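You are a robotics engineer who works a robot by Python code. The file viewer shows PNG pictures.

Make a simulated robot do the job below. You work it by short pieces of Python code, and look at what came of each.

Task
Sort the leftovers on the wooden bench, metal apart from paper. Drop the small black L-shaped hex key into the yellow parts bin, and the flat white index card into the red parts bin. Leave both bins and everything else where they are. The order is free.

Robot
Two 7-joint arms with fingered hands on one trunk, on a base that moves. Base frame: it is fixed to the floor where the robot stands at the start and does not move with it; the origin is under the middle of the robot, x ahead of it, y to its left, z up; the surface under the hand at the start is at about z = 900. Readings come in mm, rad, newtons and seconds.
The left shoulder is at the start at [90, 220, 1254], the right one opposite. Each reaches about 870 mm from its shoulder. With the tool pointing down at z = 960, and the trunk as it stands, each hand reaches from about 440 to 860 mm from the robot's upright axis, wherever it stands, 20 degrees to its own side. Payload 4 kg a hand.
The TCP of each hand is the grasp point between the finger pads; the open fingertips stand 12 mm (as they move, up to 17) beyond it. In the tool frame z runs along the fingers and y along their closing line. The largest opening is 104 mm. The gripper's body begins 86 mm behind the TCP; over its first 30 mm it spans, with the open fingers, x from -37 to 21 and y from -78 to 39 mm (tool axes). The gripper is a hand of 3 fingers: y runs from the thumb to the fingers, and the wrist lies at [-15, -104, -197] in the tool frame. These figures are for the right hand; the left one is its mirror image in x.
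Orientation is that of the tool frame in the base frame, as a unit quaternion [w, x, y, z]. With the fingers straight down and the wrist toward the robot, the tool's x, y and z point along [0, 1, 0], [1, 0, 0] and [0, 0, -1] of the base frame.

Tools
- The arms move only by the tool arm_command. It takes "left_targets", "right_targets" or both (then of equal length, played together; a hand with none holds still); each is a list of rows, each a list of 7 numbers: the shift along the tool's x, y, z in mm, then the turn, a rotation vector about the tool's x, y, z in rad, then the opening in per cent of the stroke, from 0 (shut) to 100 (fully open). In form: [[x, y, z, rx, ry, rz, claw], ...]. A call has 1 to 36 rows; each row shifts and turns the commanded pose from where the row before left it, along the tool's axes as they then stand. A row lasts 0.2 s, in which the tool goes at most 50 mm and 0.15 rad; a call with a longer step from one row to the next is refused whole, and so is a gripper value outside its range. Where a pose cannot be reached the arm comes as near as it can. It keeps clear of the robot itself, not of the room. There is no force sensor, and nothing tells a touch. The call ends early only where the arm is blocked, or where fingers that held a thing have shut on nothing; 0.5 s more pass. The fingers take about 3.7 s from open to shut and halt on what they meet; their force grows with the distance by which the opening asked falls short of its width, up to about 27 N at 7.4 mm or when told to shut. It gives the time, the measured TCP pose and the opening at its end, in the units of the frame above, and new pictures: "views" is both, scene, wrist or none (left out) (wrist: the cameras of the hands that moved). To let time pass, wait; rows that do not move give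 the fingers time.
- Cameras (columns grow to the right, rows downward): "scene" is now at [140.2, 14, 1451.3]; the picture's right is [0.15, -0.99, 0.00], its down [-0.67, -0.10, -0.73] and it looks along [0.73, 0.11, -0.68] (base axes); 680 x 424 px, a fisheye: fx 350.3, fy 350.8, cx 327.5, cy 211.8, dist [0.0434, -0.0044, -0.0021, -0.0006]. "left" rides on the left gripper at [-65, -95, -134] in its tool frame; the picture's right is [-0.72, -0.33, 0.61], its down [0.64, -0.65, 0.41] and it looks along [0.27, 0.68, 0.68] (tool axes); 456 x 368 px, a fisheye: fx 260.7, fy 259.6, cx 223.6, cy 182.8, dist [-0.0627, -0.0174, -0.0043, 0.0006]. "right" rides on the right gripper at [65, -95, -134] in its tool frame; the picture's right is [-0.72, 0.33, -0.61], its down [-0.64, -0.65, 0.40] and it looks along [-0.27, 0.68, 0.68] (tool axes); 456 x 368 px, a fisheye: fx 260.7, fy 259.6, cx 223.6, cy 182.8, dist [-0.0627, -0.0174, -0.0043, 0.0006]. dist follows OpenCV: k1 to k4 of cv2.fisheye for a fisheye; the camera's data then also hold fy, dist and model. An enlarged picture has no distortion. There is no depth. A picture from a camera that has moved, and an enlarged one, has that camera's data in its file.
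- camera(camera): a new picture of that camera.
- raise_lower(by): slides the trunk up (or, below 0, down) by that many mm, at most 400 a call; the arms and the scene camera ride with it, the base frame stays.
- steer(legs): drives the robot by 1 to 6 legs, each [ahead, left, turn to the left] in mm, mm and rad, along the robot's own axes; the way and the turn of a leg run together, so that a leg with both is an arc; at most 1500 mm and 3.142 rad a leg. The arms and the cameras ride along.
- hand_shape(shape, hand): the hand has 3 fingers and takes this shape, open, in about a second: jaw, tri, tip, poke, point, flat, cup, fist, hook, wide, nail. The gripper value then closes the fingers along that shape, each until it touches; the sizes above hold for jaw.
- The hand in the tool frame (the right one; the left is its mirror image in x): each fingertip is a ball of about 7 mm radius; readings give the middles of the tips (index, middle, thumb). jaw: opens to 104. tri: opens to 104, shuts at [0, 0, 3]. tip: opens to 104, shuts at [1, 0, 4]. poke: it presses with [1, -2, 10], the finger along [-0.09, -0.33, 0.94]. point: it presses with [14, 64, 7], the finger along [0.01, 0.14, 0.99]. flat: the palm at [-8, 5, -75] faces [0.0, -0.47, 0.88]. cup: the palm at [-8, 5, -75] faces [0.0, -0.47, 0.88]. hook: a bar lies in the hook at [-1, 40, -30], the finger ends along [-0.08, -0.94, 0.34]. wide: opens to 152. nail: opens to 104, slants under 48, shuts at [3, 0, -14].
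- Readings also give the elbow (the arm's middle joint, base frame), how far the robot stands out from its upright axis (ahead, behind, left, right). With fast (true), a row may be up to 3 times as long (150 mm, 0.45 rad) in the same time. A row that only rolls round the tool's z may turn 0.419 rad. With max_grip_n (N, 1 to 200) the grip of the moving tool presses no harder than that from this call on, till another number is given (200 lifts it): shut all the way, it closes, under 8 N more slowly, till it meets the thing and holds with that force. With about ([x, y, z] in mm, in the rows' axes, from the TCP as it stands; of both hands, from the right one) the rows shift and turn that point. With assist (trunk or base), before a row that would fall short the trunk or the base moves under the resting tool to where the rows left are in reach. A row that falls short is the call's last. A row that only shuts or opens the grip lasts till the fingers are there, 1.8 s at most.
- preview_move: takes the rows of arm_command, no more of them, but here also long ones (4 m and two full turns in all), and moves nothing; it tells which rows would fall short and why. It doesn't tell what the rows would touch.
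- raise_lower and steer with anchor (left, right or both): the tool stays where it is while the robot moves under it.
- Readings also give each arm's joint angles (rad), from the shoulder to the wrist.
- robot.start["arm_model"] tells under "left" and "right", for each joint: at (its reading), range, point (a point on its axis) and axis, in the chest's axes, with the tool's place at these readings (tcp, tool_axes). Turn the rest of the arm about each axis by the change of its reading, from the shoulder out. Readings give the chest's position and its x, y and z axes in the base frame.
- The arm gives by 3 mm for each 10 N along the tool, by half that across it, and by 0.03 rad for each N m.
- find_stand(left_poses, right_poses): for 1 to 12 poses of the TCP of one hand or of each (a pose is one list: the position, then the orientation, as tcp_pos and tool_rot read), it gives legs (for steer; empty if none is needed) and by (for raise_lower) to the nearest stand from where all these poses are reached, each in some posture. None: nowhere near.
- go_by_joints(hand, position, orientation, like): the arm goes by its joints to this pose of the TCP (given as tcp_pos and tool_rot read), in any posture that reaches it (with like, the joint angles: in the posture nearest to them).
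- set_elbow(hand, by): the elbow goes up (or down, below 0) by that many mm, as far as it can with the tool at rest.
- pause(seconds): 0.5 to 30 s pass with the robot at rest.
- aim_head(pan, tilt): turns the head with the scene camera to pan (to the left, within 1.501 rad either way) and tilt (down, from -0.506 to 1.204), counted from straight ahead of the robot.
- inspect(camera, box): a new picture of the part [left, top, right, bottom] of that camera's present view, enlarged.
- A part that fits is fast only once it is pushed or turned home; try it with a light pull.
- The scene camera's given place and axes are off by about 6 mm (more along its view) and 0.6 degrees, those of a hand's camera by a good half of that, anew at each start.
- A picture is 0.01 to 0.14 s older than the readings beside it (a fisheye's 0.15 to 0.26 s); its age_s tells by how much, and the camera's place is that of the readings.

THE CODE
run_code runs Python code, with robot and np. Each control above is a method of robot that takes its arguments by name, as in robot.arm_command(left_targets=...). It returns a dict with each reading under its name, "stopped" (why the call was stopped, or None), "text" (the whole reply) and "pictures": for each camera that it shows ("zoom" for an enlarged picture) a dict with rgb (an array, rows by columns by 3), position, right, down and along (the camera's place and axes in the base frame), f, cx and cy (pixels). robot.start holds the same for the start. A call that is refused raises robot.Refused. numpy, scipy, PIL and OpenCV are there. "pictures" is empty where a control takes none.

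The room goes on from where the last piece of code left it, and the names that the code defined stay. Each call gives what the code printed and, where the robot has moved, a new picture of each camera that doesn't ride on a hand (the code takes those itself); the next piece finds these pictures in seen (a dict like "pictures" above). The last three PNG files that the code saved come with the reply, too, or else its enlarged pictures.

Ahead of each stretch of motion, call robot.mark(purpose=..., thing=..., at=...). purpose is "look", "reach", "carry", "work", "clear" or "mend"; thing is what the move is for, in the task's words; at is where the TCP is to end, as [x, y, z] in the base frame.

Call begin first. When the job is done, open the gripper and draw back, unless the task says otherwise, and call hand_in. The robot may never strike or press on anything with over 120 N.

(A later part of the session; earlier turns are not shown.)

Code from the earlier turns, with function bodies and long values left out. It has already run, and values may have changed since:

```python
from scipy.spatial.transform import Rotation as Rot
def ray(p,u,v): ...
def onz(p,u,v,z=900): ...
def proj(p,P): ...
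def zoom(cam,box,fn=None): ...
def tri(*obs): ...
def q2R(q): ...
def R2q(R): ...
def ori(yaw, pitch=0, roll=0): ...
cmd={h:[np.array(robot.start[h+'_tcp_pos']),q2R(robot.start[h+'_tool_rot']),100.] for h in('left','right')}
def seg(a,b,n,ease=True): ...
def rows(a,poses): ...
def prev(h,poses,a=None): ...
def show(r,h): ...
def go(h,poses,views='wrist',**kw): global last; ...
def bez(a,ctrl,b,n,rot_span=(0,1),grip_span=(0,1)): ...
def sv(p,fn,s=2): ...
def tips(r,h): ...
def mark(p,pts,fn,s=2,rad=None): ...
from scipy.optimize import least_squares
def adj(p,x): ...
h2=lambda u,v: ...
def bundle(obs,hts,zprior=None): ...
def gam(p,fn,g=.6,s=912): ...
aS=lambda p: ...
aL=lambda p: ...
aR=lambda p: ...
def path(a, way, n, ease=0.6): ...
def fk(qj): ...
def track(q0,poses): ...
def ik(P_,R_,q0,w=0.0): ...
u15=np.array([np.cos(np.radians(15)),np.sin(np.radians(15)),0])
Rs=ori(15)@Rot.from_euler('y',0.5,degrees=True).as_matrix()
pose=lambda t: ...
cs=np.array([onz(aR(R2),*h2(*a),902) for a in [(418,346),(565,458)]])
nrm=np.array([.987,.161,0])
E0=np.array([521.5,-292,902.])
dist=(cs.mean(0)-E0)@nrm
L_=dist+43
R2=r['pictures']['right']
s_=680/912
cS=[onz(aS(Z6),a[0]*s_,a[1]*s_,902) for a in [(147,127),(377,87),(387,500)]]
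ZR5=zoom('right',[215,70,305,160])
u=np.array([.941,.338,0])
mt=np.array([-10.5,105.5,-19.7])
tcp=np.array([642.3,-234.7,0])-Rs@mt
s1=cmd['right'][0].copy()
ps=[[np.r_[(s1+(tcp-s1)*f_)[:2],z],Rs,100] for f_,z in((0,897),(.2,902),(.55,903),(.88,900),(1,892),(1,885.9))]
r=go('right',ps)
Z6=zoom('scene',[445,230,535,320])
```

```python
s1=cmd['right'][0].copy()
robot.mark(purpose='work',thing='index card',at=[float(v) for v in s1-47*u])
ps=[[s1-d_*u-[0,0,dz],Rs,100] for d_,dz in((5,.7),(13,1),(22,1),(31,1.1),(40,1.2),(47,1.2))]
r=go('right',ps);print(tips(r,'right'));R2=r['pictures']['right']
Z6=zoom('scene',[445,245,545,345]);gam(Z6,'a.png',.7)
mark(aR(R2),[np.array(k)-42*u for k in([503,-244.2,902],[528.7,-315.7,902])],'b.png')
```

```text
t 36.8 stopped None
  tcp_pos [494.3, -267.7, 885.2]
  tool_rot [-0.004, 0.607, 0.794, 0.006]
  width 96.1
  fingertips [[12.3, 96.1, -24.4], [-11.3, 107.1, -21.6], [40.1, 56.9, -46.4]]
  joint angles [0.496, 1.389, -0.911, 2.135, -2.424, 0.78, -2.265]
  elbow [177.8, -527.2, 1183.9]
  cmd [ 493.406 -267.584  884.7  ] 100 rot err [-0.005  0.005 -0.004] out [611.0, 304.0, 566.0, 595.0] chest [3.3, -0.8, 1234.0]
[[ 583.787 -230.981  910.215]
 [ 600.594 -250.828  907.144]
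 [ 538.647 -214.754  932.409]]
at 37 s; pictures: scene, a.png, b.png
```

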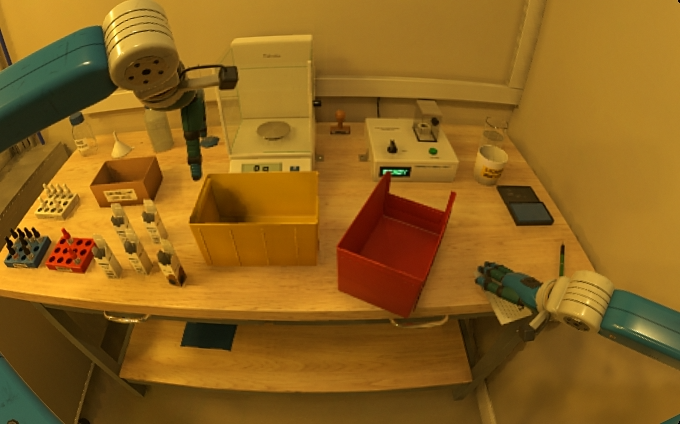

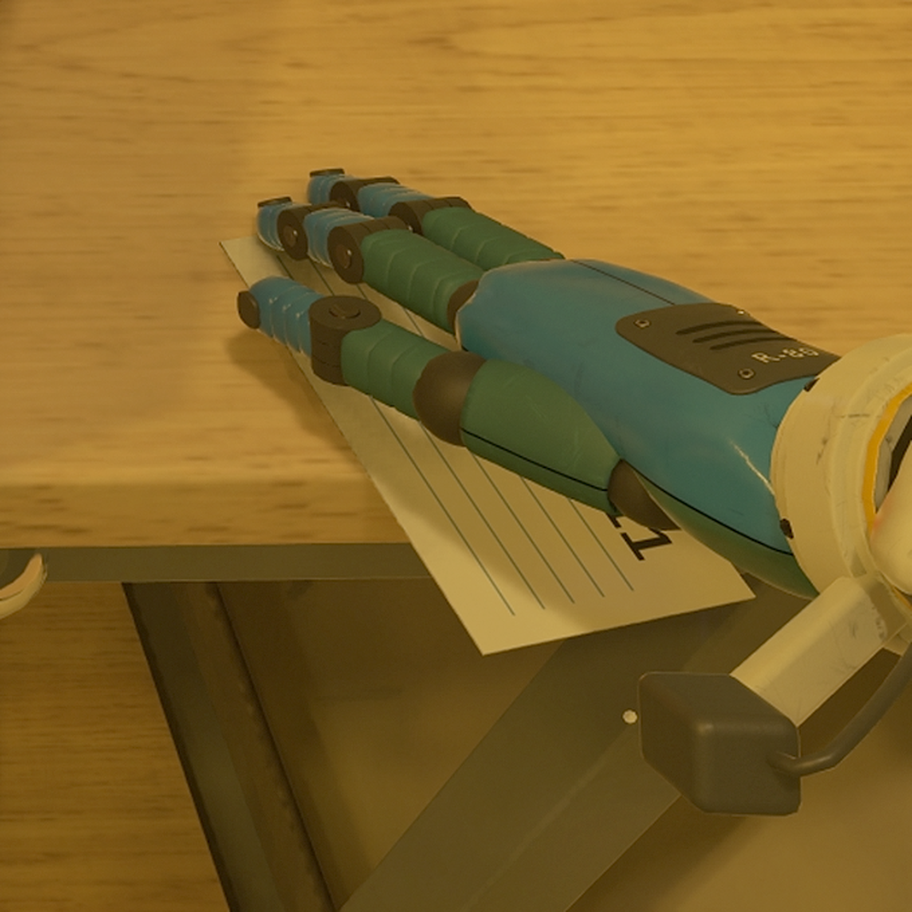

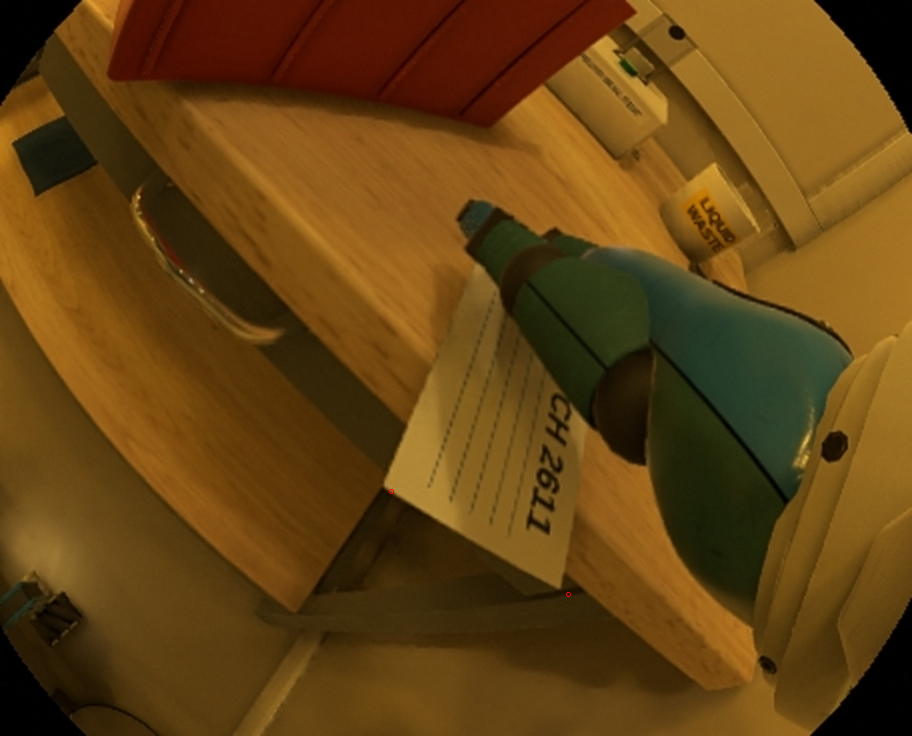

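```python
cs=np.array([onz(aR(R2),*h2(*a),902) for a in [(384,486),(561,588)]]);print(cs)
cS=np.array([onz(aS(Z6),a[0]*s_,a[1]*s_,902) for a in [(483,654),(754,597),(220,242)]]);print(cS)
ne=(cs.mean(0)+cS[:2].mean(0))/2;u=cS[2]-cS[0];u/=np.linalg.norm(u);print(ne,np.degrees(np.arctan2(u[1],u[0])),(ne-E0)@nrm+3)
vl=np.array([-u[1],u[0],0]);G=ne+18*u+5*vl;G[2]=901.5;print(G,(G-E0)@nrm+3)
YAW=26;Rg=ori(YAW,90)
up=[cmd['right'][0]+[-12,-6,56],ori(17,6),100]
ps1=[[cmd['right'][0]+[0,0,10],Rs,100]]+seg([cmd['right'][0]+[0,0,10],Rs,100],up,3)
pre=[G-45*Rg[:,2],Rg,35]
ps2=path(up,[[[458,-292,932],ori(24,48),68],pre],14,ease=.4)
ps3=seg(pre,[G,Rg,35],3)
lift=[G+[0,0,25],Rg,0]
ps4=path(lift,[[[490,-275,1030],ori(26,85),0],[[510,-190,1130],ori(18,60),0],[[565,-50,1130],ori(-10,35),0],[[585,-50,1020],ori(-15,28),0]],20)
pr=prev('right',ps1+ps2+ps3+[lift]+ps4[1::2])
```

```text
[[ 462.873 -255.804  902.   ]
 [ 488.379 -325.413  902.   ]]
[[ 464.146 -258.272  902.   ]
 [ 489.763 -328.919  902.   ]
 [ 583.154 -215.906  902.   ]]
[ 476.29  -292.102  902.   ] 19.595596363314154 -41.638541063404
[ 491.571 -281.355  901.5  ] -24.826280716922568
max step 5.4 0.125
max step 39.2 0.157
right hand would fall short: row 27, 28, 29, 30, 31, 32 (row 27: joint 4, 7 at its end (1 is at the shoulder); short by 7.0 mm and 0.035 rad; another posture of the arm reaches the last pose; with assist the robot looks for a place from which the rows are in reach)
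right fingertips at the last pose, as now bent (base frame): [[659.0, -57.0, 1088.0], [664.0, -83.0, 1090.0], [623.0, -19.0, 1089.0]]
at 37 s; pictures: scene
```

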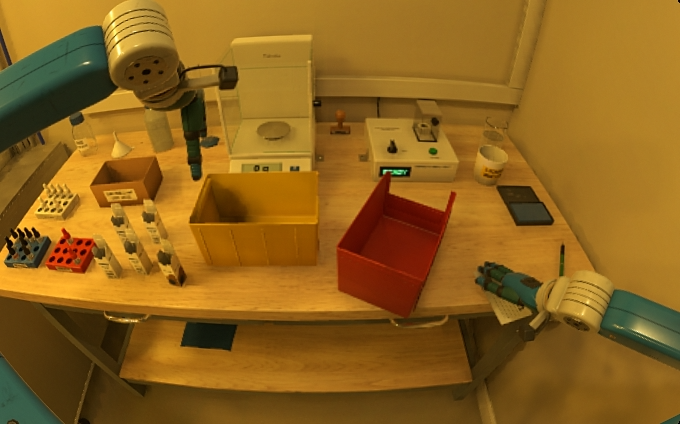

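```python
way4=[[[505,-278,975],ori(26,68),0],[[545,-265,1050],ori(26,38),0],[[575,-215,1135],ori(20,26),0],[[585,-120,1160],ori(8,26),0],[[588,-54,1120],ori(-5,26),0],[[590,-50,1020],ori(-8,26),0]]
ps4=path(lift,way4,24)
pr=prev('right',ps1[-1:]+ps2+ps3[-1:]+[lift]+ps4[:12]+ps4[13::2])
def hand_pts(p):
    h=7.5+.52*p[2]
    return np.array([[0,-h,9],[0,-h-8,-25],[0,-max(h,45),-60],[6,h,9],[-11,h,9],[0,-78,-86],[65,-95,-134]])@p[1].T+p[0]
for p in ps2:
    Q=hand_pts([p[0],p[1],p[2]]);Q2=hand_pts([p[0],p[1],min(100,p[2]+20)])
    print('thumb',((Q[0]-ne)@u).round(),(Q[0][2]-902).round(),'finger',((Q[4]-ne)@u).round(),(Q[4][2]-902).round(), 'lagging',((Q2[4]-ne)@u).round(),(Q2[4][2]-902).round())
```

```text
max step 36.6 0.128
every row is in reach
right fingertips at the last pose, as now bent (base frame): [[666.0, -49.0, 1086.0], [675.0, -73.0, 1087.0], [626.0, -15.0, 1088.0]]
thumb -48.0 20.0 finger 66.0 40.0 lagging 67.0 40.0
thumb -48.0 15.0 finger 59.0 44.0 lagging 63.0 45.0
thumb -48.0 10.0 finger 52.0 48.0 lagging 58.0 50.0
thumb -48.0 5.0 finger 44.0 51.0 lagging 52.0 55.0
thumb -46.0 0.0 finger 36.0 54.0 lagging 44.0 59.0
thumb -43.0 -4.0 finger 27.0 55.0 lagging 35.0 62.0
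thumb -39.0 -8.0 finger 19.0 56.0 lagging 26.0 64.0
thumb -35.0 -11.0 finger 12.0 55.0 lagging 18.0 63.0
thumb -31.0 -14.0 finger 5.0 52.0 lagging 9.0 61.0
thumb -28.0 -17.0 finger -2.0 47.0 lagging 2.0 57.0
thumb -24.0 -20.0 finger -7.0 42.0 lagging -4.0 52.0
thumb -22.0 -22.0 finger -11.0 36.0 lagging -10.0 46.0
thumb -20.0 -24.0 finger -14.0 30.0 lagging -14.0 41.0
thumb -18.0 -26.0 finger -17.0 25.0 lagging -17.0 36.0
at 37 s; pictures: scene
```

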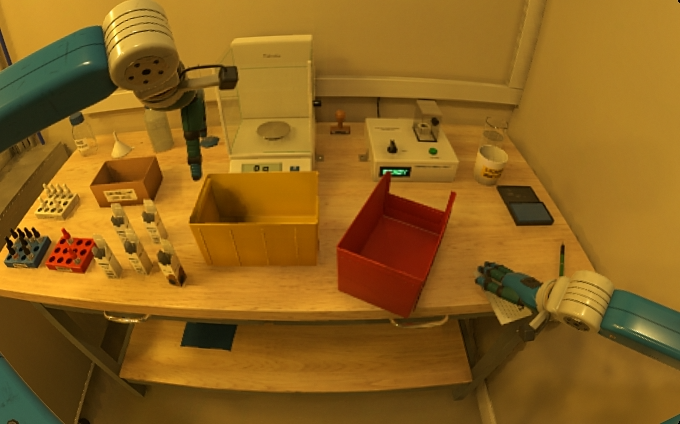

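```python
robot.mark(purpose='reach',thing='index card',at=[float(v) for v in G])
r=go('right',ps1,views='none')
r=robot.hand_shape(shape='jaw',hand='right');show(r,'right')
if not r['stopped']:
    r=go('right',ps2);print(tips(r,'right'));R4=r['pictures']['right'];sv(R4,'b.png')
    Z7=zoom('scene',[455,260,595,400]);gam(Z7,'a.png',.7)
```

```text
t 38.0 stopped None
  tcp_pos [480.7, -273.7, 942.5]
  tool_rot [0.031, 0.595, 0.802, 0.041]
  width 96.1
  fingertips [[12.3, 96.1, -24.4], [-11.3, 106.2, -18.9], [40.1, 56.9, -46.4]]
  joint angles [0.447, 1.567, -0.819, 2.283, -2.442, 0.698, -2.19]
  elbow [146.1, -540.2, 1235.2]
  cmd [ 481.406 -273.584  940.7  ] 100.0 rot err [ 0.002 -0.001  0.002] out [601.0, 304.0, 566.0, 609.0] chest [3.1, -0.8, 1234.0]
t 38.9 stopped None
  tcp_pos [480.6, -273.7, 941.0]
  tool_rot [0.03, 0.595, 0.802, 0.041]
  width 97.6
  fingertips [[5.4, 60.4, 1.8], [-10.8, 61.2, 3.8], [11.2, -50.9, 3.4]]
  joint angles [0.449, 1.564, -0.82, 2.281, -2.44, 0.7, -2.192]
  elbow [146.1, -540.2, 1235.2]
  cmd [ 481.406 -273.584  940.7  ] 100.0 rot err [0.003 0.    0.003] out [602.0, 304.0, 566.0, 609.0] chest [3.4, -0.9, 1234.0]
t 43.0 stopped None
  tcp_pos [451.6, -301.0, 903.7]
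  tool_rot [0.371, 0.375, 0.6, 0.602]
  width 36.0
  fingertips [[6.0, 25.0, 3.9], [-10.6, 25.4, 3.4], [0.0, -26.3, 3.8]]
  joint angles [-0.258, 0.665, -0.309, 1.456, -2.81, -1.216, -2.82]
  elbow [15.2, -416.8, 980.3]
  cmd [ 451.125 -301.082  901.5  ] 35.0 rot err [0.001 0.006 0.006] out [602.0, 305.0, 566.0, 487.0] chest [3.0, -0.7, 1233.6]
[[ 452.515 -294.027  928.735]
 [ 459.436 -309.126  929.031]
 [ 454.918 -299.172  877.398]]
at 43 s; pictures: scene, b.png, a.png
```

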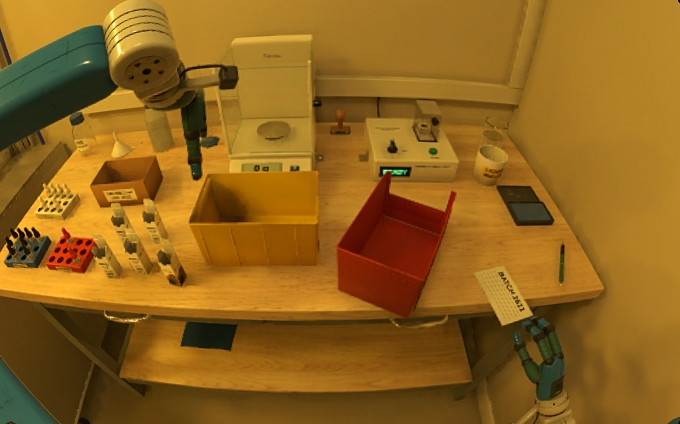

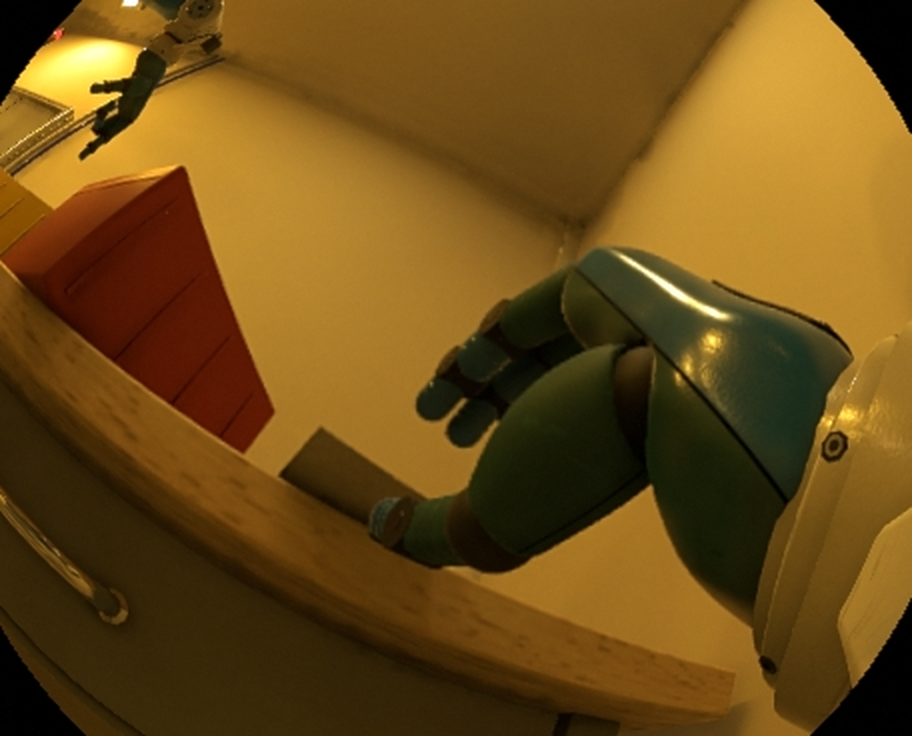

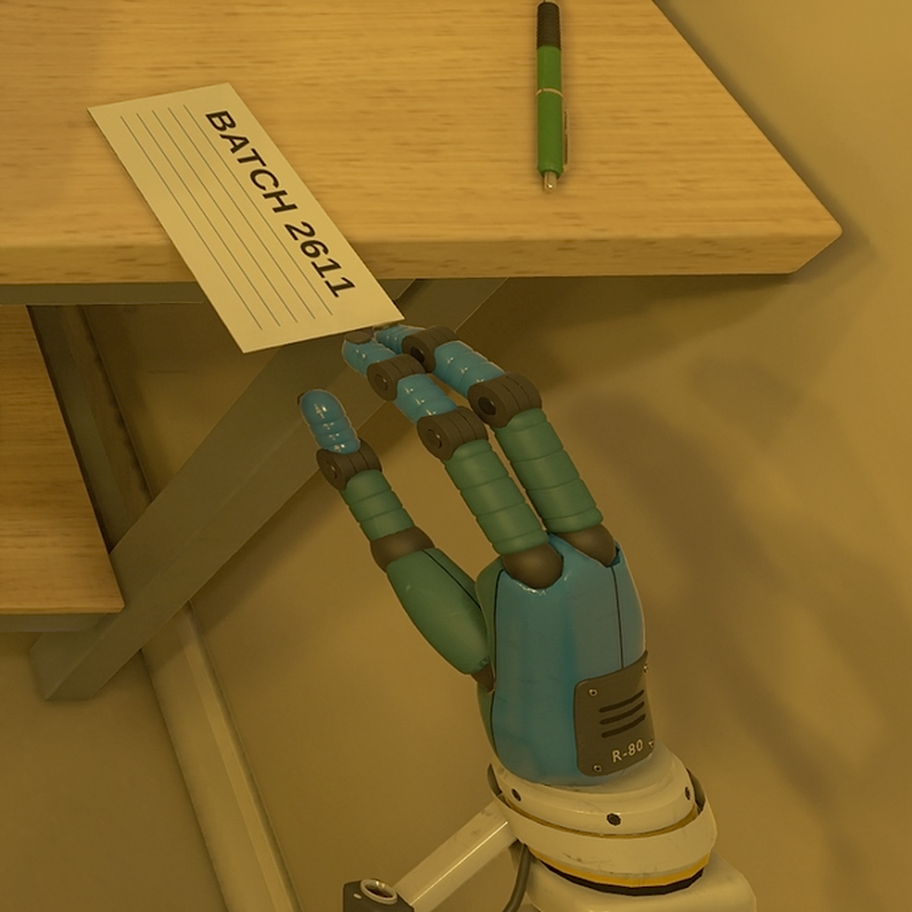

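```python
print(tri((aR(R4),h2(322,427)),(aR(R2),h2(384,486))),tri((aR(R4),h2(322,427)),(aS(Z7),(244*s_,352*s_))))
G2=G+1.5*u;G2[2]=900.3
r=go('right',seg(cmd['right'],[G2,Rg,22],4));print(tips(r,'right'))
if not r['stopped'] and np.linalg.norm(np.array(r['right_tcp_pos'])-G2)<4:
    r=go('right',[[G2,Rg,0]],max_grip_n=10);print(tips(r,'right'))
gam(zoom('right',[170,160,300,290]),'b.png',.7)
Z7=zoom('scene',[465,260,565,360]);gam(Z7,'a.png',.7)
```

```text
(array([ 461.791, -256.822,  904.24 ]), [1.5, 1.5]) (array([ 460.932, -258.554,  904.057]), [0.1, 0.1])
t 44.2 stopped None
  tcp_pos [493.5, -280.2, 901.3]
  tool_rot [0.372, 0.375, 0.599, 0.601]
  width 22.3
  fingertips [[6.0, 14.1, 3.2], [-10.9, 19.2, 3.5], [0.6, -11.8, 1.7]]
  joint angles [-0.14, 0.639, -0.367, 1.395, -2.784, -1.171, -2.855]
  elbow [51.6, -406.5, 969.1]
  cmd [ 492.984 -280.852  900.3  ] 22.0 rot err [-0.     0.003  0.005] out [602.0, 304.0, 567.0, 481.0] chest [3.3, -0.6, 1233.5]
[[ 493.752 -273.469  915.431]
 [ 501.493 -288.525  920.445]
 [ 494.736 -278.856  889.503]]
t 45.5 stopped None
  tcp_pos [493.1, -280.4, 901.7]
  tool_rot [0.372, 0.375, 0.6, 0.601]
  width 0.1
  fingertips [[5.1, 5.8, 3.4], [-10.7, 6.3, 2.9], [-0.5, -7.8, 2.8]]
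  joint angles [-0.141, 0.639, -0.365, 1.396, -2.786, -1.171, -2.855]
  elbow [51.6, -406.5, 969.1]
  cmd [ 492.984 -280.852  900.3  ] 0 rot err [0.001 0.004 0.004] out [602.0, 304.0, 567.0, 482.0] chest [3.0, -0.5, 1233.5]
[[ 493.912 -274.342  907.519]
 [ 500.45  -288.737  907.95 ]
 [ 495.81  -279.584  893.895]]
at 45 s; pictures: scene, b.png, a.png
```

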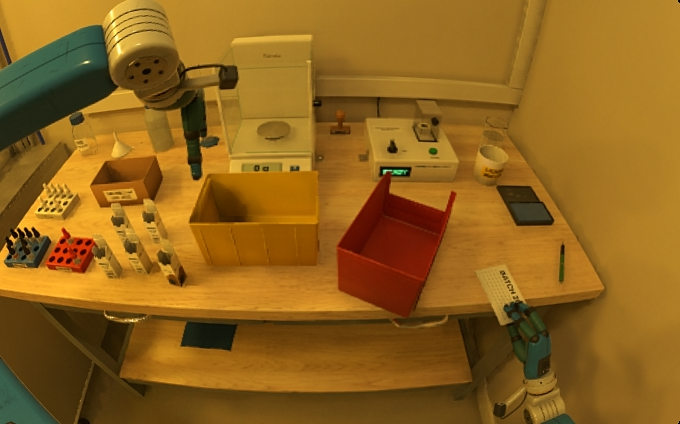

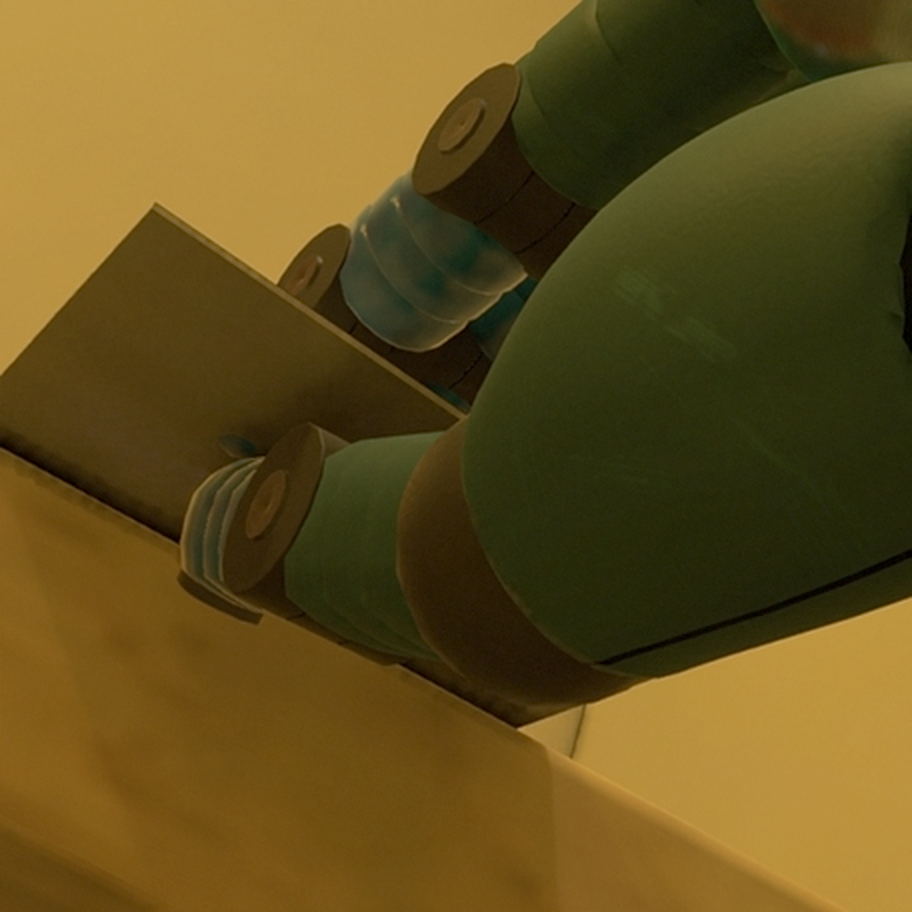

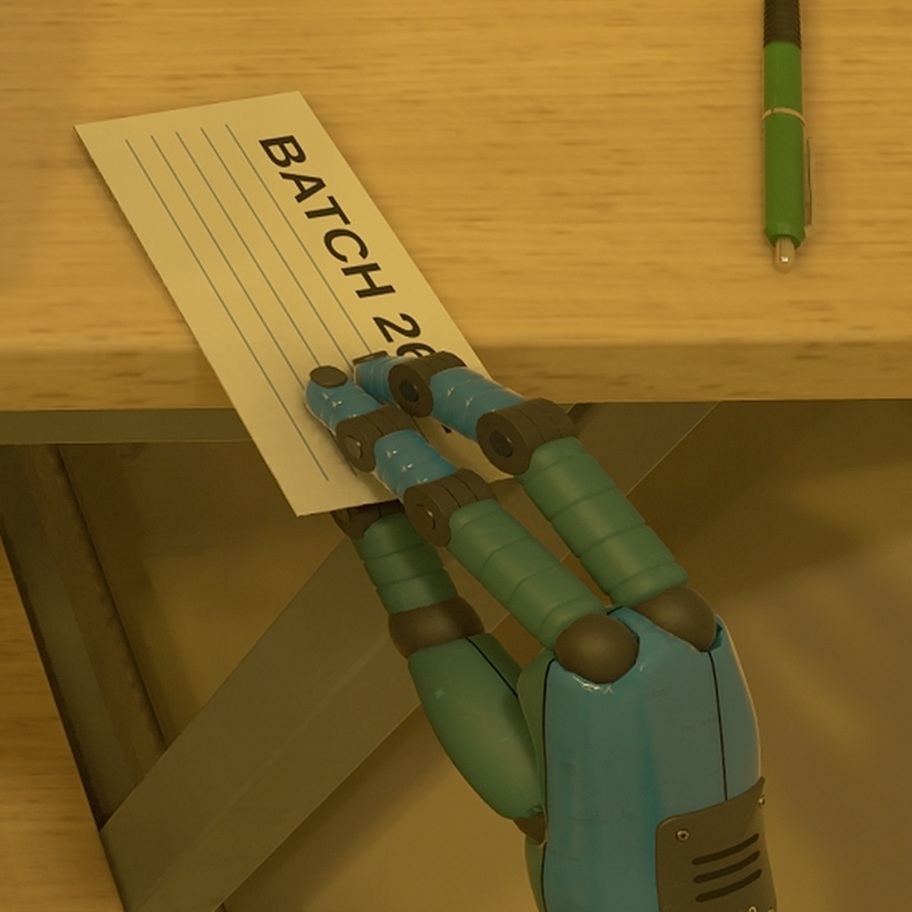

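```python
robot.mark(purpose='carry',thing='index card',at=[590,-50,1020])
lift=[G2+[0,0,28],Rg,0]
r=go('right',seg(cmd['right'],lift,3));print(tips(r,'right'));R5=r['pictures']['right'];sv(R5,'b.png')
Z7=zoom('scene',[465,245,575,355]);gam(Z7,'a.png',.7)
```

```text
t 46.5 stopped None
  tcp_pos [492.7, -280.9, 928.3]
  tool_rot [0.372, 0.375, 0.6, 0.601]
  width 0.1
  fingertips [[5.1, 5.8, 3.4], [-10.6, 7.9, 2.9], [0.4, -6.9, 2.2]]
  joint angles [-0.18, 0.675, -0.335, 1.513, -2.763, -1.096, -2.862]
  elbow [40.8, -418.2, 979.5]
  cmd [ 492.984 -280.852  928.3  ] 0.0 rot err [0.001 0.004 0.004] out [602.0, 304.0, 567.0, 491.0] chest [2.9, -0.6, 1233.5]
[[ 493.512 -274.842  934.119]
 [ 500.01  -289.153  936.151]
 [ 494.477 -279.545  921.4  ]]
at 47 s; pictures: scene, b.png, a.png
```

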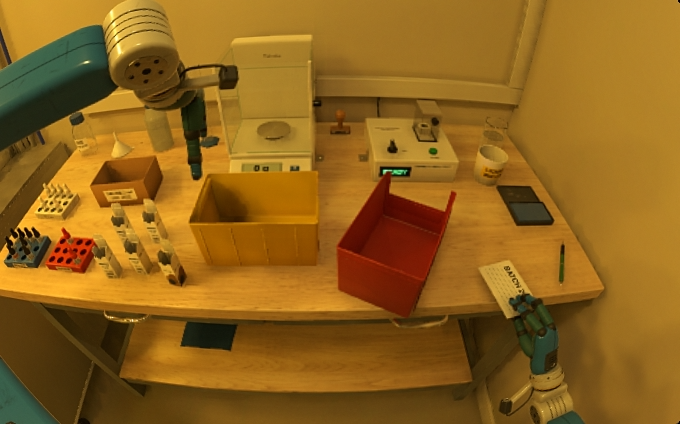

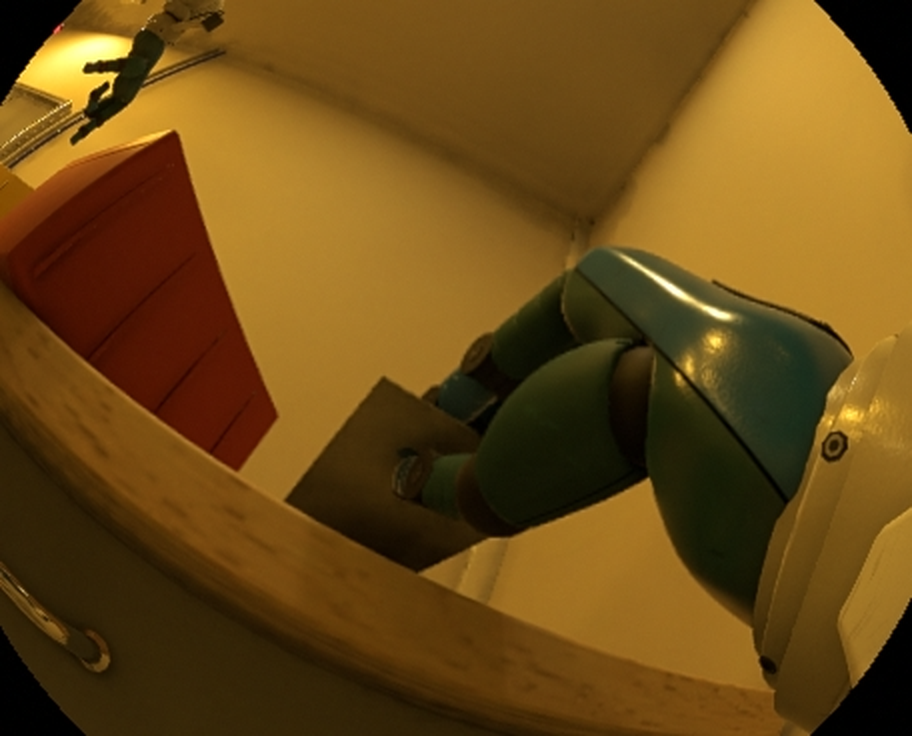

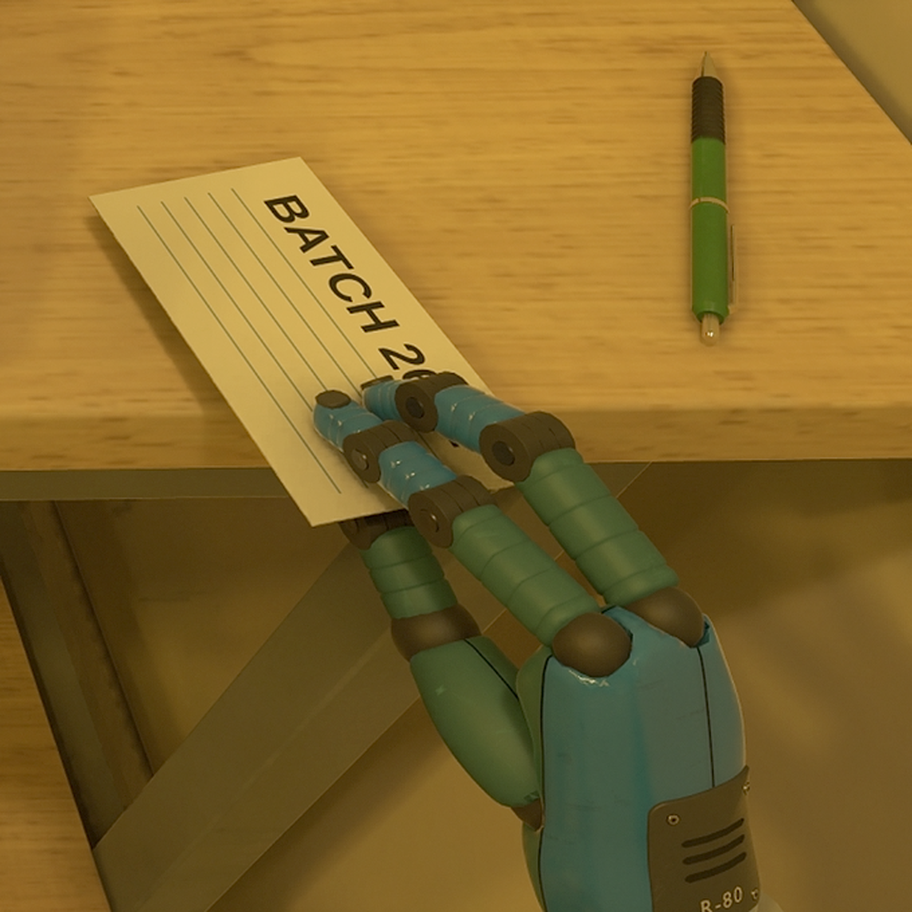

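```python
q=aS(Z7);px=np.array([(90,196),(299,157),(311,526)])*s_
M=np.array([[108,38,0],[108,-38,0],[-19,38,0],[-19,-38,0]],float)
tp=np.array(r['right_tcp_pos'])
def cardpts(x): return M@Rot.from_euler('ZYX',x[3:]).as_matrix().T+x[:3]
def fres(x):
    C=cardpts(x);n_=Rot.from_euler('ZYX',x[3:]).as_matrix()[:,2]
    return np.r_[np.concatenate([proj(q,C[i])-px[i] for i in range(3)])/4,(proj(aR(R5),C[2])-h2(385,377))/2,(tp-x[:3])@n_]
x=least_squares(fres,[*tp,.35,.1,0]).x;print(x[:3],np.degrees(x[3:]),cardpts(x),fres(x))
Ct=(cardpts(x)-tp)@Rg;print(Ct)
bc=np.array([591.4,-52.3]);ba=np.array([.944,-.33]);bb=np.array([.33,.944])
def bdist(Pt):
    d=np.array([abs((Pt[:2]-bc)@ba)-115,abs((Pt[:2]-bc)@bb)-72,Pt[2]-1027]);return np.linalg.norm(np.maximum(d,0))
way4=[[[505,-278,985],ori(26,70),0],[[543,-268,1060],ori(26,43),0],[[570,-218,1142],ori(20,34),0],[[580,-125,1165],ori(8,34),0],[[584,-54,1135],ori(-6,34),0]]
ps4=path(cmd['right'],way4,20)
fin=[np.array([586,-50,1022.]),ori(-10,34),0]
for p in ps4+[fin]:
    C=Ct@p[1].T+p[0];H=hand_pts(p)
    print(p[0].round(),'card z',C[:,2].min().round(),'card-bin',round(min(map(bdist,C))),'cam',H[-1].round(),round(bdist(H[-1])),'body',H[-2].round(),round(bdist(H[-2])))
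print([( ((c[:2]-bc)@ba).round(),((c[:2]-bc)@bb).round(),c[2].round()) for c in np.r_[C,H]])
pr=prev('right',ps4+seg(ps4[-1],fin,4))
```

```text
[ 490.037 -288.998  929.211] [17.514  4.245 -2.782] [[ 581.195 -220.432  919.378]
 [ 604.3   -292.741  923.056]
 [ 460.415 -258.546  928.778]
 [ 483.519 -330.855  932.456]] [-0.37  -0.246  0.178  0.301  0.636  0.096 -0.501  0.192 -0.204]
[[ 15.555  -8.922 106.047]
 [-59.565  -5.244  95.115]
 [ 34.245   0.478 -19.218]
 [-40.875   4.156 -30.15 ]]
max step 35.1 0.129
[ 494. -281.  936.] card z 922.0 card-bin 90 cam [ 341. -283.  847.] 233 body [ 413. -320.  862.] 239
[ 495. -280.  946.] card z 926.0 card-bin 90 cam [ 338. -285.  866.] 236 body [ 411. -322.  878.] 242
[ 498. -280.  958.] card z 930.0 card-bin 90 cam [ 335. -287.  890.] 239 body [ 409. -323.  898.] 244
[ 502. -279.  973.] card z 936.0 card-bin 90 cam [ 334. -288.  917.] 241 body [ 408. -324.  921.] 245
[ 506. -278.  988.] card z 942.0 card-bin 90 cam [ 334. -289.  949.] 242 body [ 409. -325.  947.] 246
[ 513. -276. 1005.] card z 947.0 card-bin 91 cam [ 338. -289.  984.] 240 body [ 412. -326.  977.] 245
[ 523. -274. 1022.] card z 954.0 card-bin 92 cam [ 347. -288. 1023.] 234 body [ 419. -325. 1009.] 242
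[ 534. -272. 1041.] card z 963.0 card-bin 92 cam [ 359. -285. 1061.] 228 body [ 430. -322. 1041.] 237
[ 544. -267. 1062.] card z 978.0 card-bin 90 cam [ 371. -279. 1097.] 227 body [ 440. -318. 1073.] 233
[ 553. -257. 1090.] card z 1002.0 card-bin 81 cam [ 383. -265. 1135.] 226 body [ 450. -306. 1108.] 229
[ 563. -240. 1119.] card z 1028.0 card-bin 67 cam [ 394. -241. 1173.] 225 body [ 458. -285. 1144.] 224
[ 569. -221. 1140.] card z 1047.0 card-bin 53 cam [ 403. -213. 1198.] 223 body [ 464. -260. 1168.] 218
[ 573. -197. 1151.] card z 1058.0 card-bin 41 cam [ 407. -182. 1209.] 214 body [ 466. -231. 1179.] 205
[ 577. -169. 1159.] card z 1067.0 card-bin 40 cam [ 412. -143. 1217.] 205 body [ 467. -196. 1187.] 191
[ 579. -140. 1164.] card z 1071.0 card-bin 44 cam [ 416. -104. 1222.] 201 body [ 468. -160. 1192.] 179
[ 581. -116. 1164.] card z 1072.0 card-bin 45 cam [ 420.  -70. 1222.] 200 body [ 469. -129. 1192.] 170
[ 582.  -96. 1159.] card z 1066.0 card-bin 39 cam [ 425.  -39. 1217.] 196 body [ 469. -102. 1187.] 161
[ 583.  -79. 1151.] card z 1058.0 card-bin 31 cam [ 430.  -12. 1209.] 189 body [ 470.  -77. 1179.] 152
[ 584.  -65. 1142.] card z 1050.0 card-bin 23 cam [ 434.   10. 1200.] 182 body [ 471.  -57. 1170.] 143
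[ 584.  -54. 1135.] card z 1042.0 card-bin 15 cam [ 438.   27. 1193.] 175 body [ 472.  -42. 1163.] 136
[ 586.  -50. 1022.] card z 929.0 card-bin 0 cam [ 446.   41. 1080.] 75 body [ 475.  -30. 1050.] 23
[(np.float64(43.0), np.float64(24.0), np.float64(929.0)), (np.float64(52.0), np.float64(-51.0), np.float64(940.0)), (np.float64(-22.0), np.float64(33.0), np.float64(1038.0)), (np.float64(-13.0), np.float64(-42.0), np.float64(1049.0)), (np.float64(-7.0), np.float64(0.0), np.float64(1010.0)), (np.float64(-32.0), np.float64(-4.0), np.float64(1034.0)), (np.float64(-76.0), np.float64(-11.0), np.float64(1047.0)), (np.float64(4.0), np.float64(8.0), np.float64(1019.0)), (np.float64(7.0), np.float64(-9.0), np.float64(1019.0)), (np.float64(-117.0), np.float64(-18.0), np.float64(1050.0)), (np.float64(-168.0), np.float64(40.0), np.float64(1080.0))]
every row is in reach
right fingertips at the last pose, as now bent (base frame): [[593.0, -45.0, 1023.0], [592.0, -62.0, 1025.0], [582.0, -49.0, 1018.0]]
at 47 s; pictures: scene
```

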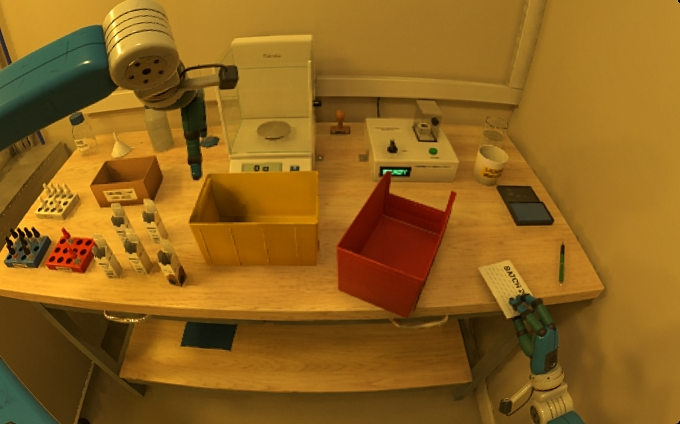

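```python
way4=[[[505,-278,990],ori(26,70),0],[[543,-268,1063],ori(26,43),0],[[572,-218,1142],ori(20,32),0],[[588,-125,1168],ori(8,32),0],[[598,-44,1145],ori(-7,32),0]]
ps4=path(cmd['right'],way4,22)
pr=prev('right',ps4)
if 'every row' in pr['text']:
    r=go('right',ps4);R6=r['pictures']['right'];sv(R6,'b.png')
    Z8=zoom('scene',[320,100,520,320]);gam(Z8,'a.png',.7)
```

```text
max step 32.1 0.116
every row is in reach
right fingertips at the last pose, as now bent (base frame): [[605.0, -39.0, 1145.0], [604.0, -56.0, 1147.0], [593.0, -44.0, 1141.0]]
t 52.0 stopped None
  tcp_pos [597.7, -43.5, 1145.2]
  tool_rot [0.207, 0.718, 0.639, 0.184]
  width 0.1
  fingertips [[5.1, 5.8, 3.4], [-10.6, 7.9, 2.9], [0.4, -6.9, 2.2]]
  joint angles [1.257, 0.75, -1.054, 2.138, -2.862, 1.763, -1.676]
  elbow [380.2, -355.5, 1208.0]
  cmd [ 598.  -44. 1145.] 0.0 rot err [-0.003  0.003 -0.005] out [625.0, 304.0, 568.0, 419.0] chest [3.0, 1.8, 1232.7]
at 52 s; pictures: scene, b.png, a.png
```

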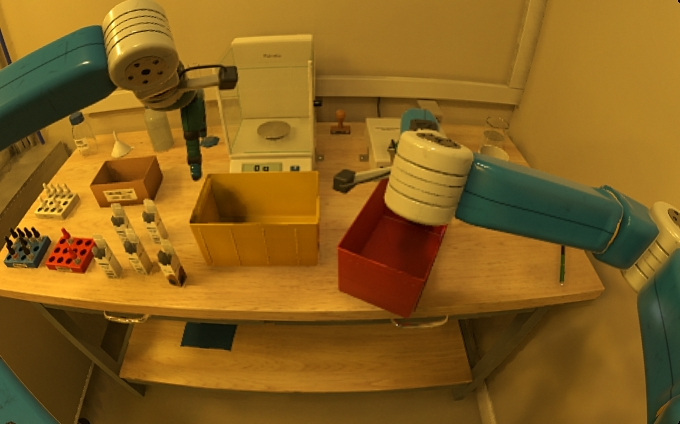

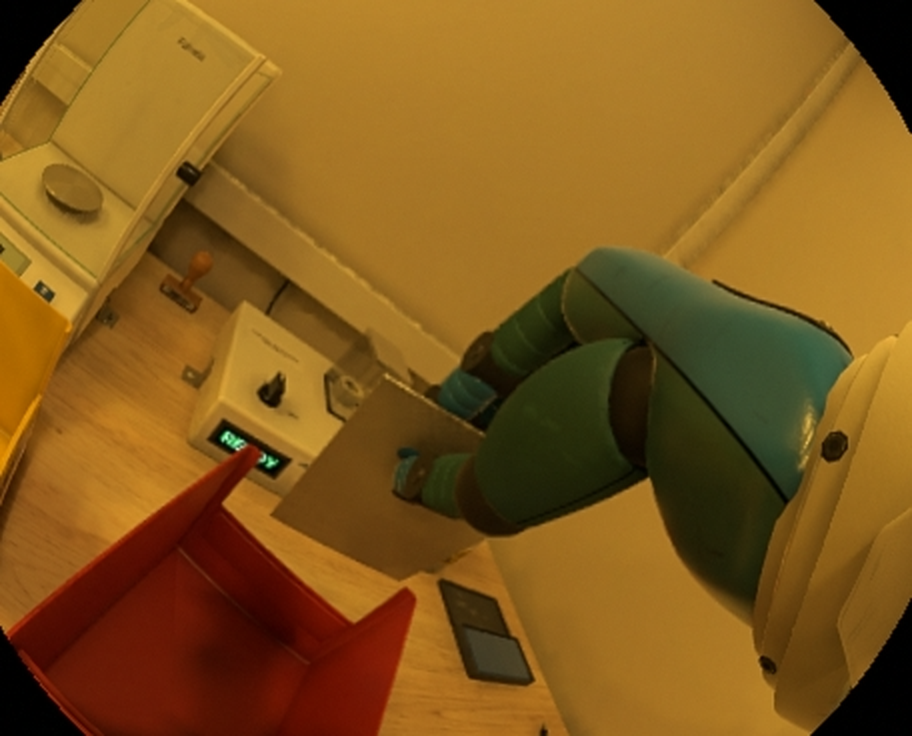

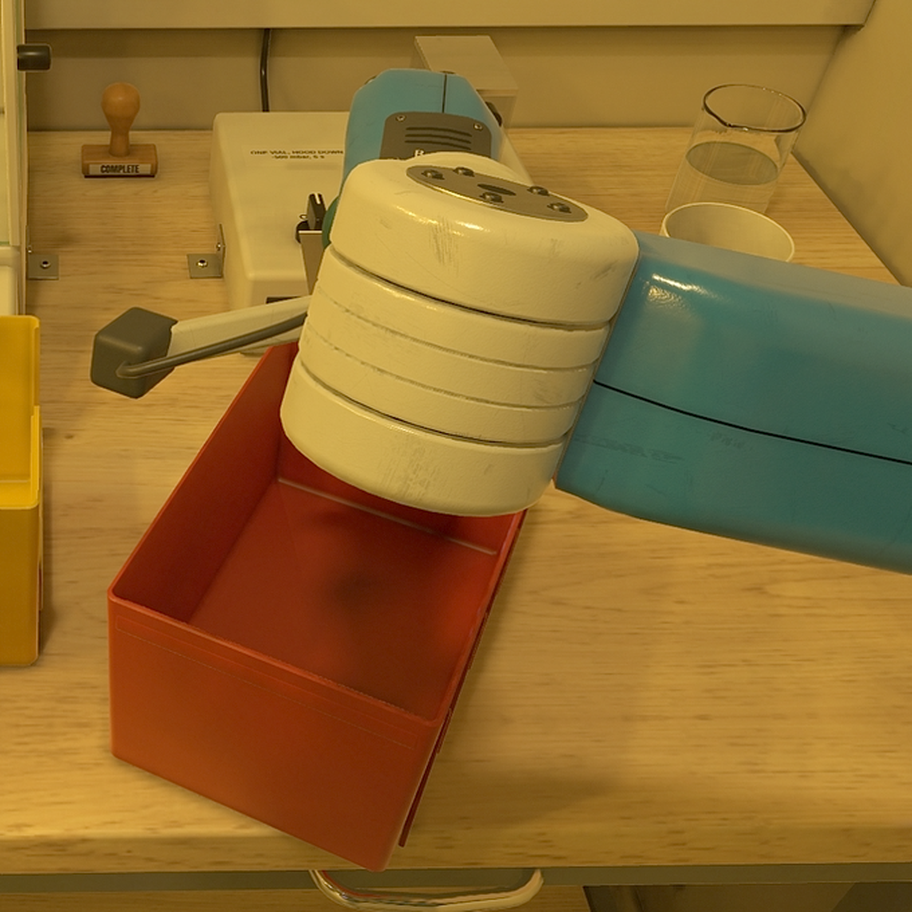

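```python
Rn=q2R(r['right_tool_rot']);tp=np.array(r['right_tcp_pos']);q=aR(R6)
def cp(x): return (Ct@Rot.from_rotvec(x[3:]).as_matrix().T+x[:3])
s=least_squares(lambda x:np.r_[np.concatenate([proj(q,Rn@cp(x)[i]+tp)-h2(*a) for i,a in enumerate([(271,514),(401,580),(385,375)])]),x[:3]/3],np.zeros(6));Ct2=cp(s.x);print(Ct2,s.fun)
print('rim',[onz(q,*h2(*a),1027) for a in [(254,449),(410,592),(10,635)]])
fin=[np.array([602,-46,1020.]),ori(-10,32),0]
C=Ct2@fin[1].T+fin[0];H=hand_pts(fin)
loc=np.array([((c[:2]-bc)@ba,(c[:2]-bc)@bb,c[2]) for c in np.r_[C,H]]);print(loc.round())
ps5=seg(cmd['right'],fin,6);pr=prev('right',ps5)
if 'every row' in pr['text'] and abs(loc[:4,1]).max()<55 and loc[:4,2].min()>912:
    r=go('right',ps5);R7=r['pictures']['right'];sv(R7,'b.png')
    gam(zoom('scene',[320,140,500,320]),'a.png',.7)
```

```text
[[ 16.25   -9.472 105.67 ]
 [-58.717  -2.614  95.233]
 [ 34.667   1.313 -19.523]
 [-40.3     8.171 -29.961]] [-0.386 -0.238  0.373  0.217 -0.01   0.144  0.176  0.624 -0.04 ]
rim [array([ 721.962,  -23.001, 1027.   ]), array([ 677.76 , -150.233, 1027.   ]), array([ 515.506,   53.732, 1027.   ])]
[[  53.   33.  925.]
 [  65.  -41.  938.]
 [  -7.   42. 1037.]
 [   6.  -32. 1050.]
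 [   6.    9. 1008.]
 [ -18.    5. 1033.]
 [ -61.   -2. 1047.]
 [  18.   17. 1016.]
 [  21.    0. 1016.]
 [-102.   -9. 1052.]
 [-152.   49. 1083.]]
every row is in reach
right fingertips at the last pose, as now bent (base frame): [[609.0, -42.0, 1020.0], [607.0, -59.0, 1022.0], [597.0, -46.0, 1016.0]]
t 53.6 stopped None
  tcp_pos [600.7, -48.5, 1019.5]
  tool_rot [0.213, 0.736, 0.617, 0.18]
  width 0.1
  fingertips [[5.1, 5.8, 3.4], [-11.1, 6.6, 3.8], [0.4, -6.9, 2.2]]
  joint angles [1.487, 0.717, -1.674, 2.035, -2.869, 1.642, -1.124]
  elbow [392.6, -326.2, 1256.7]
  cmd [ 602.  -46. 1020.] 0.0 rot err [-0.007  0.002  0.001] out [629.0, 304.0, 568.0, 394.0] chest [1.6, 1.5, 1234.8]
at 54 s; pictures: scene, b.png, a.png
```

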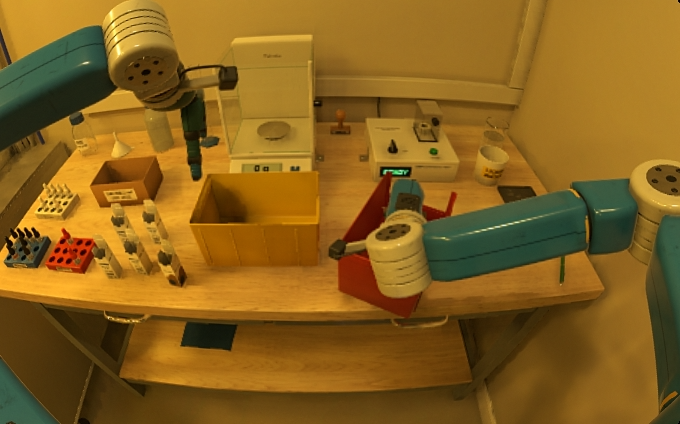

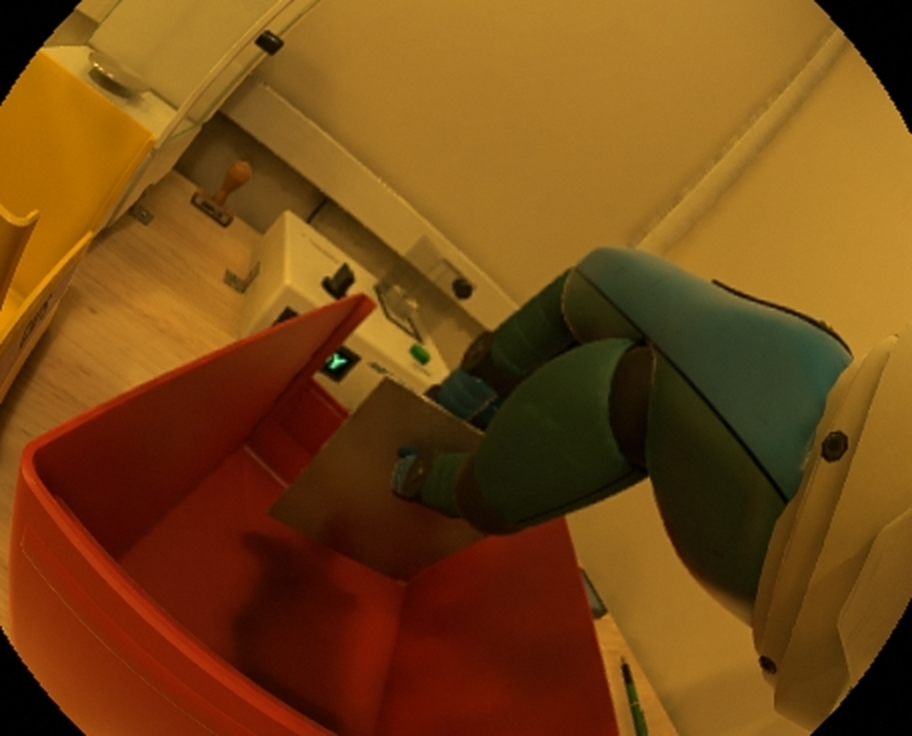

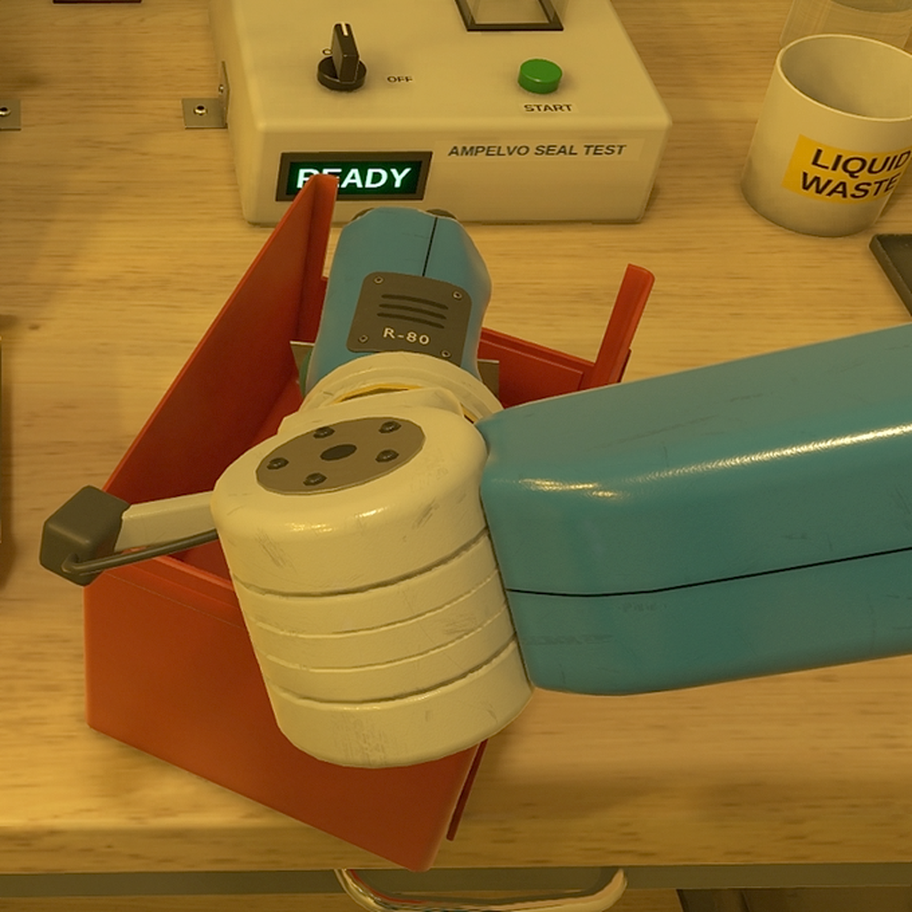

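```python
robot.mark(purpose='clear',thing='index card',at=[540,-130,1200])
r=go('right',[[fin[0],fin[1],50]]);R7=r['pictures']['right'];sv(R7,'b.png')
```

```text
t 55.0 stopped None
  tcp_pos [600.6, -48.6, 1019.8]
  tool_rot [0.213, 0.736, 0.618, 0.179]
  width 50.7
  fingertips [[6.1, 32.8, 4.8], [-11.3, 33.5, 3.7], [0.8, -33.9, 3.4]]
  joint angles [1.487, 0.717, -1.67, 2.037, -2.868, 1.642, -1.127]
  elbow [392.6, -326.2, 1256.7]
  cmd [ 602.  -46. 1020.] 50 rot err [-0.005  0.001 -0.001] out [645.0, 304.0, 568.0, 395.0] chest [1.6, 1.3, 1234.8]
at 55 s; pictures: scene, b.png
```

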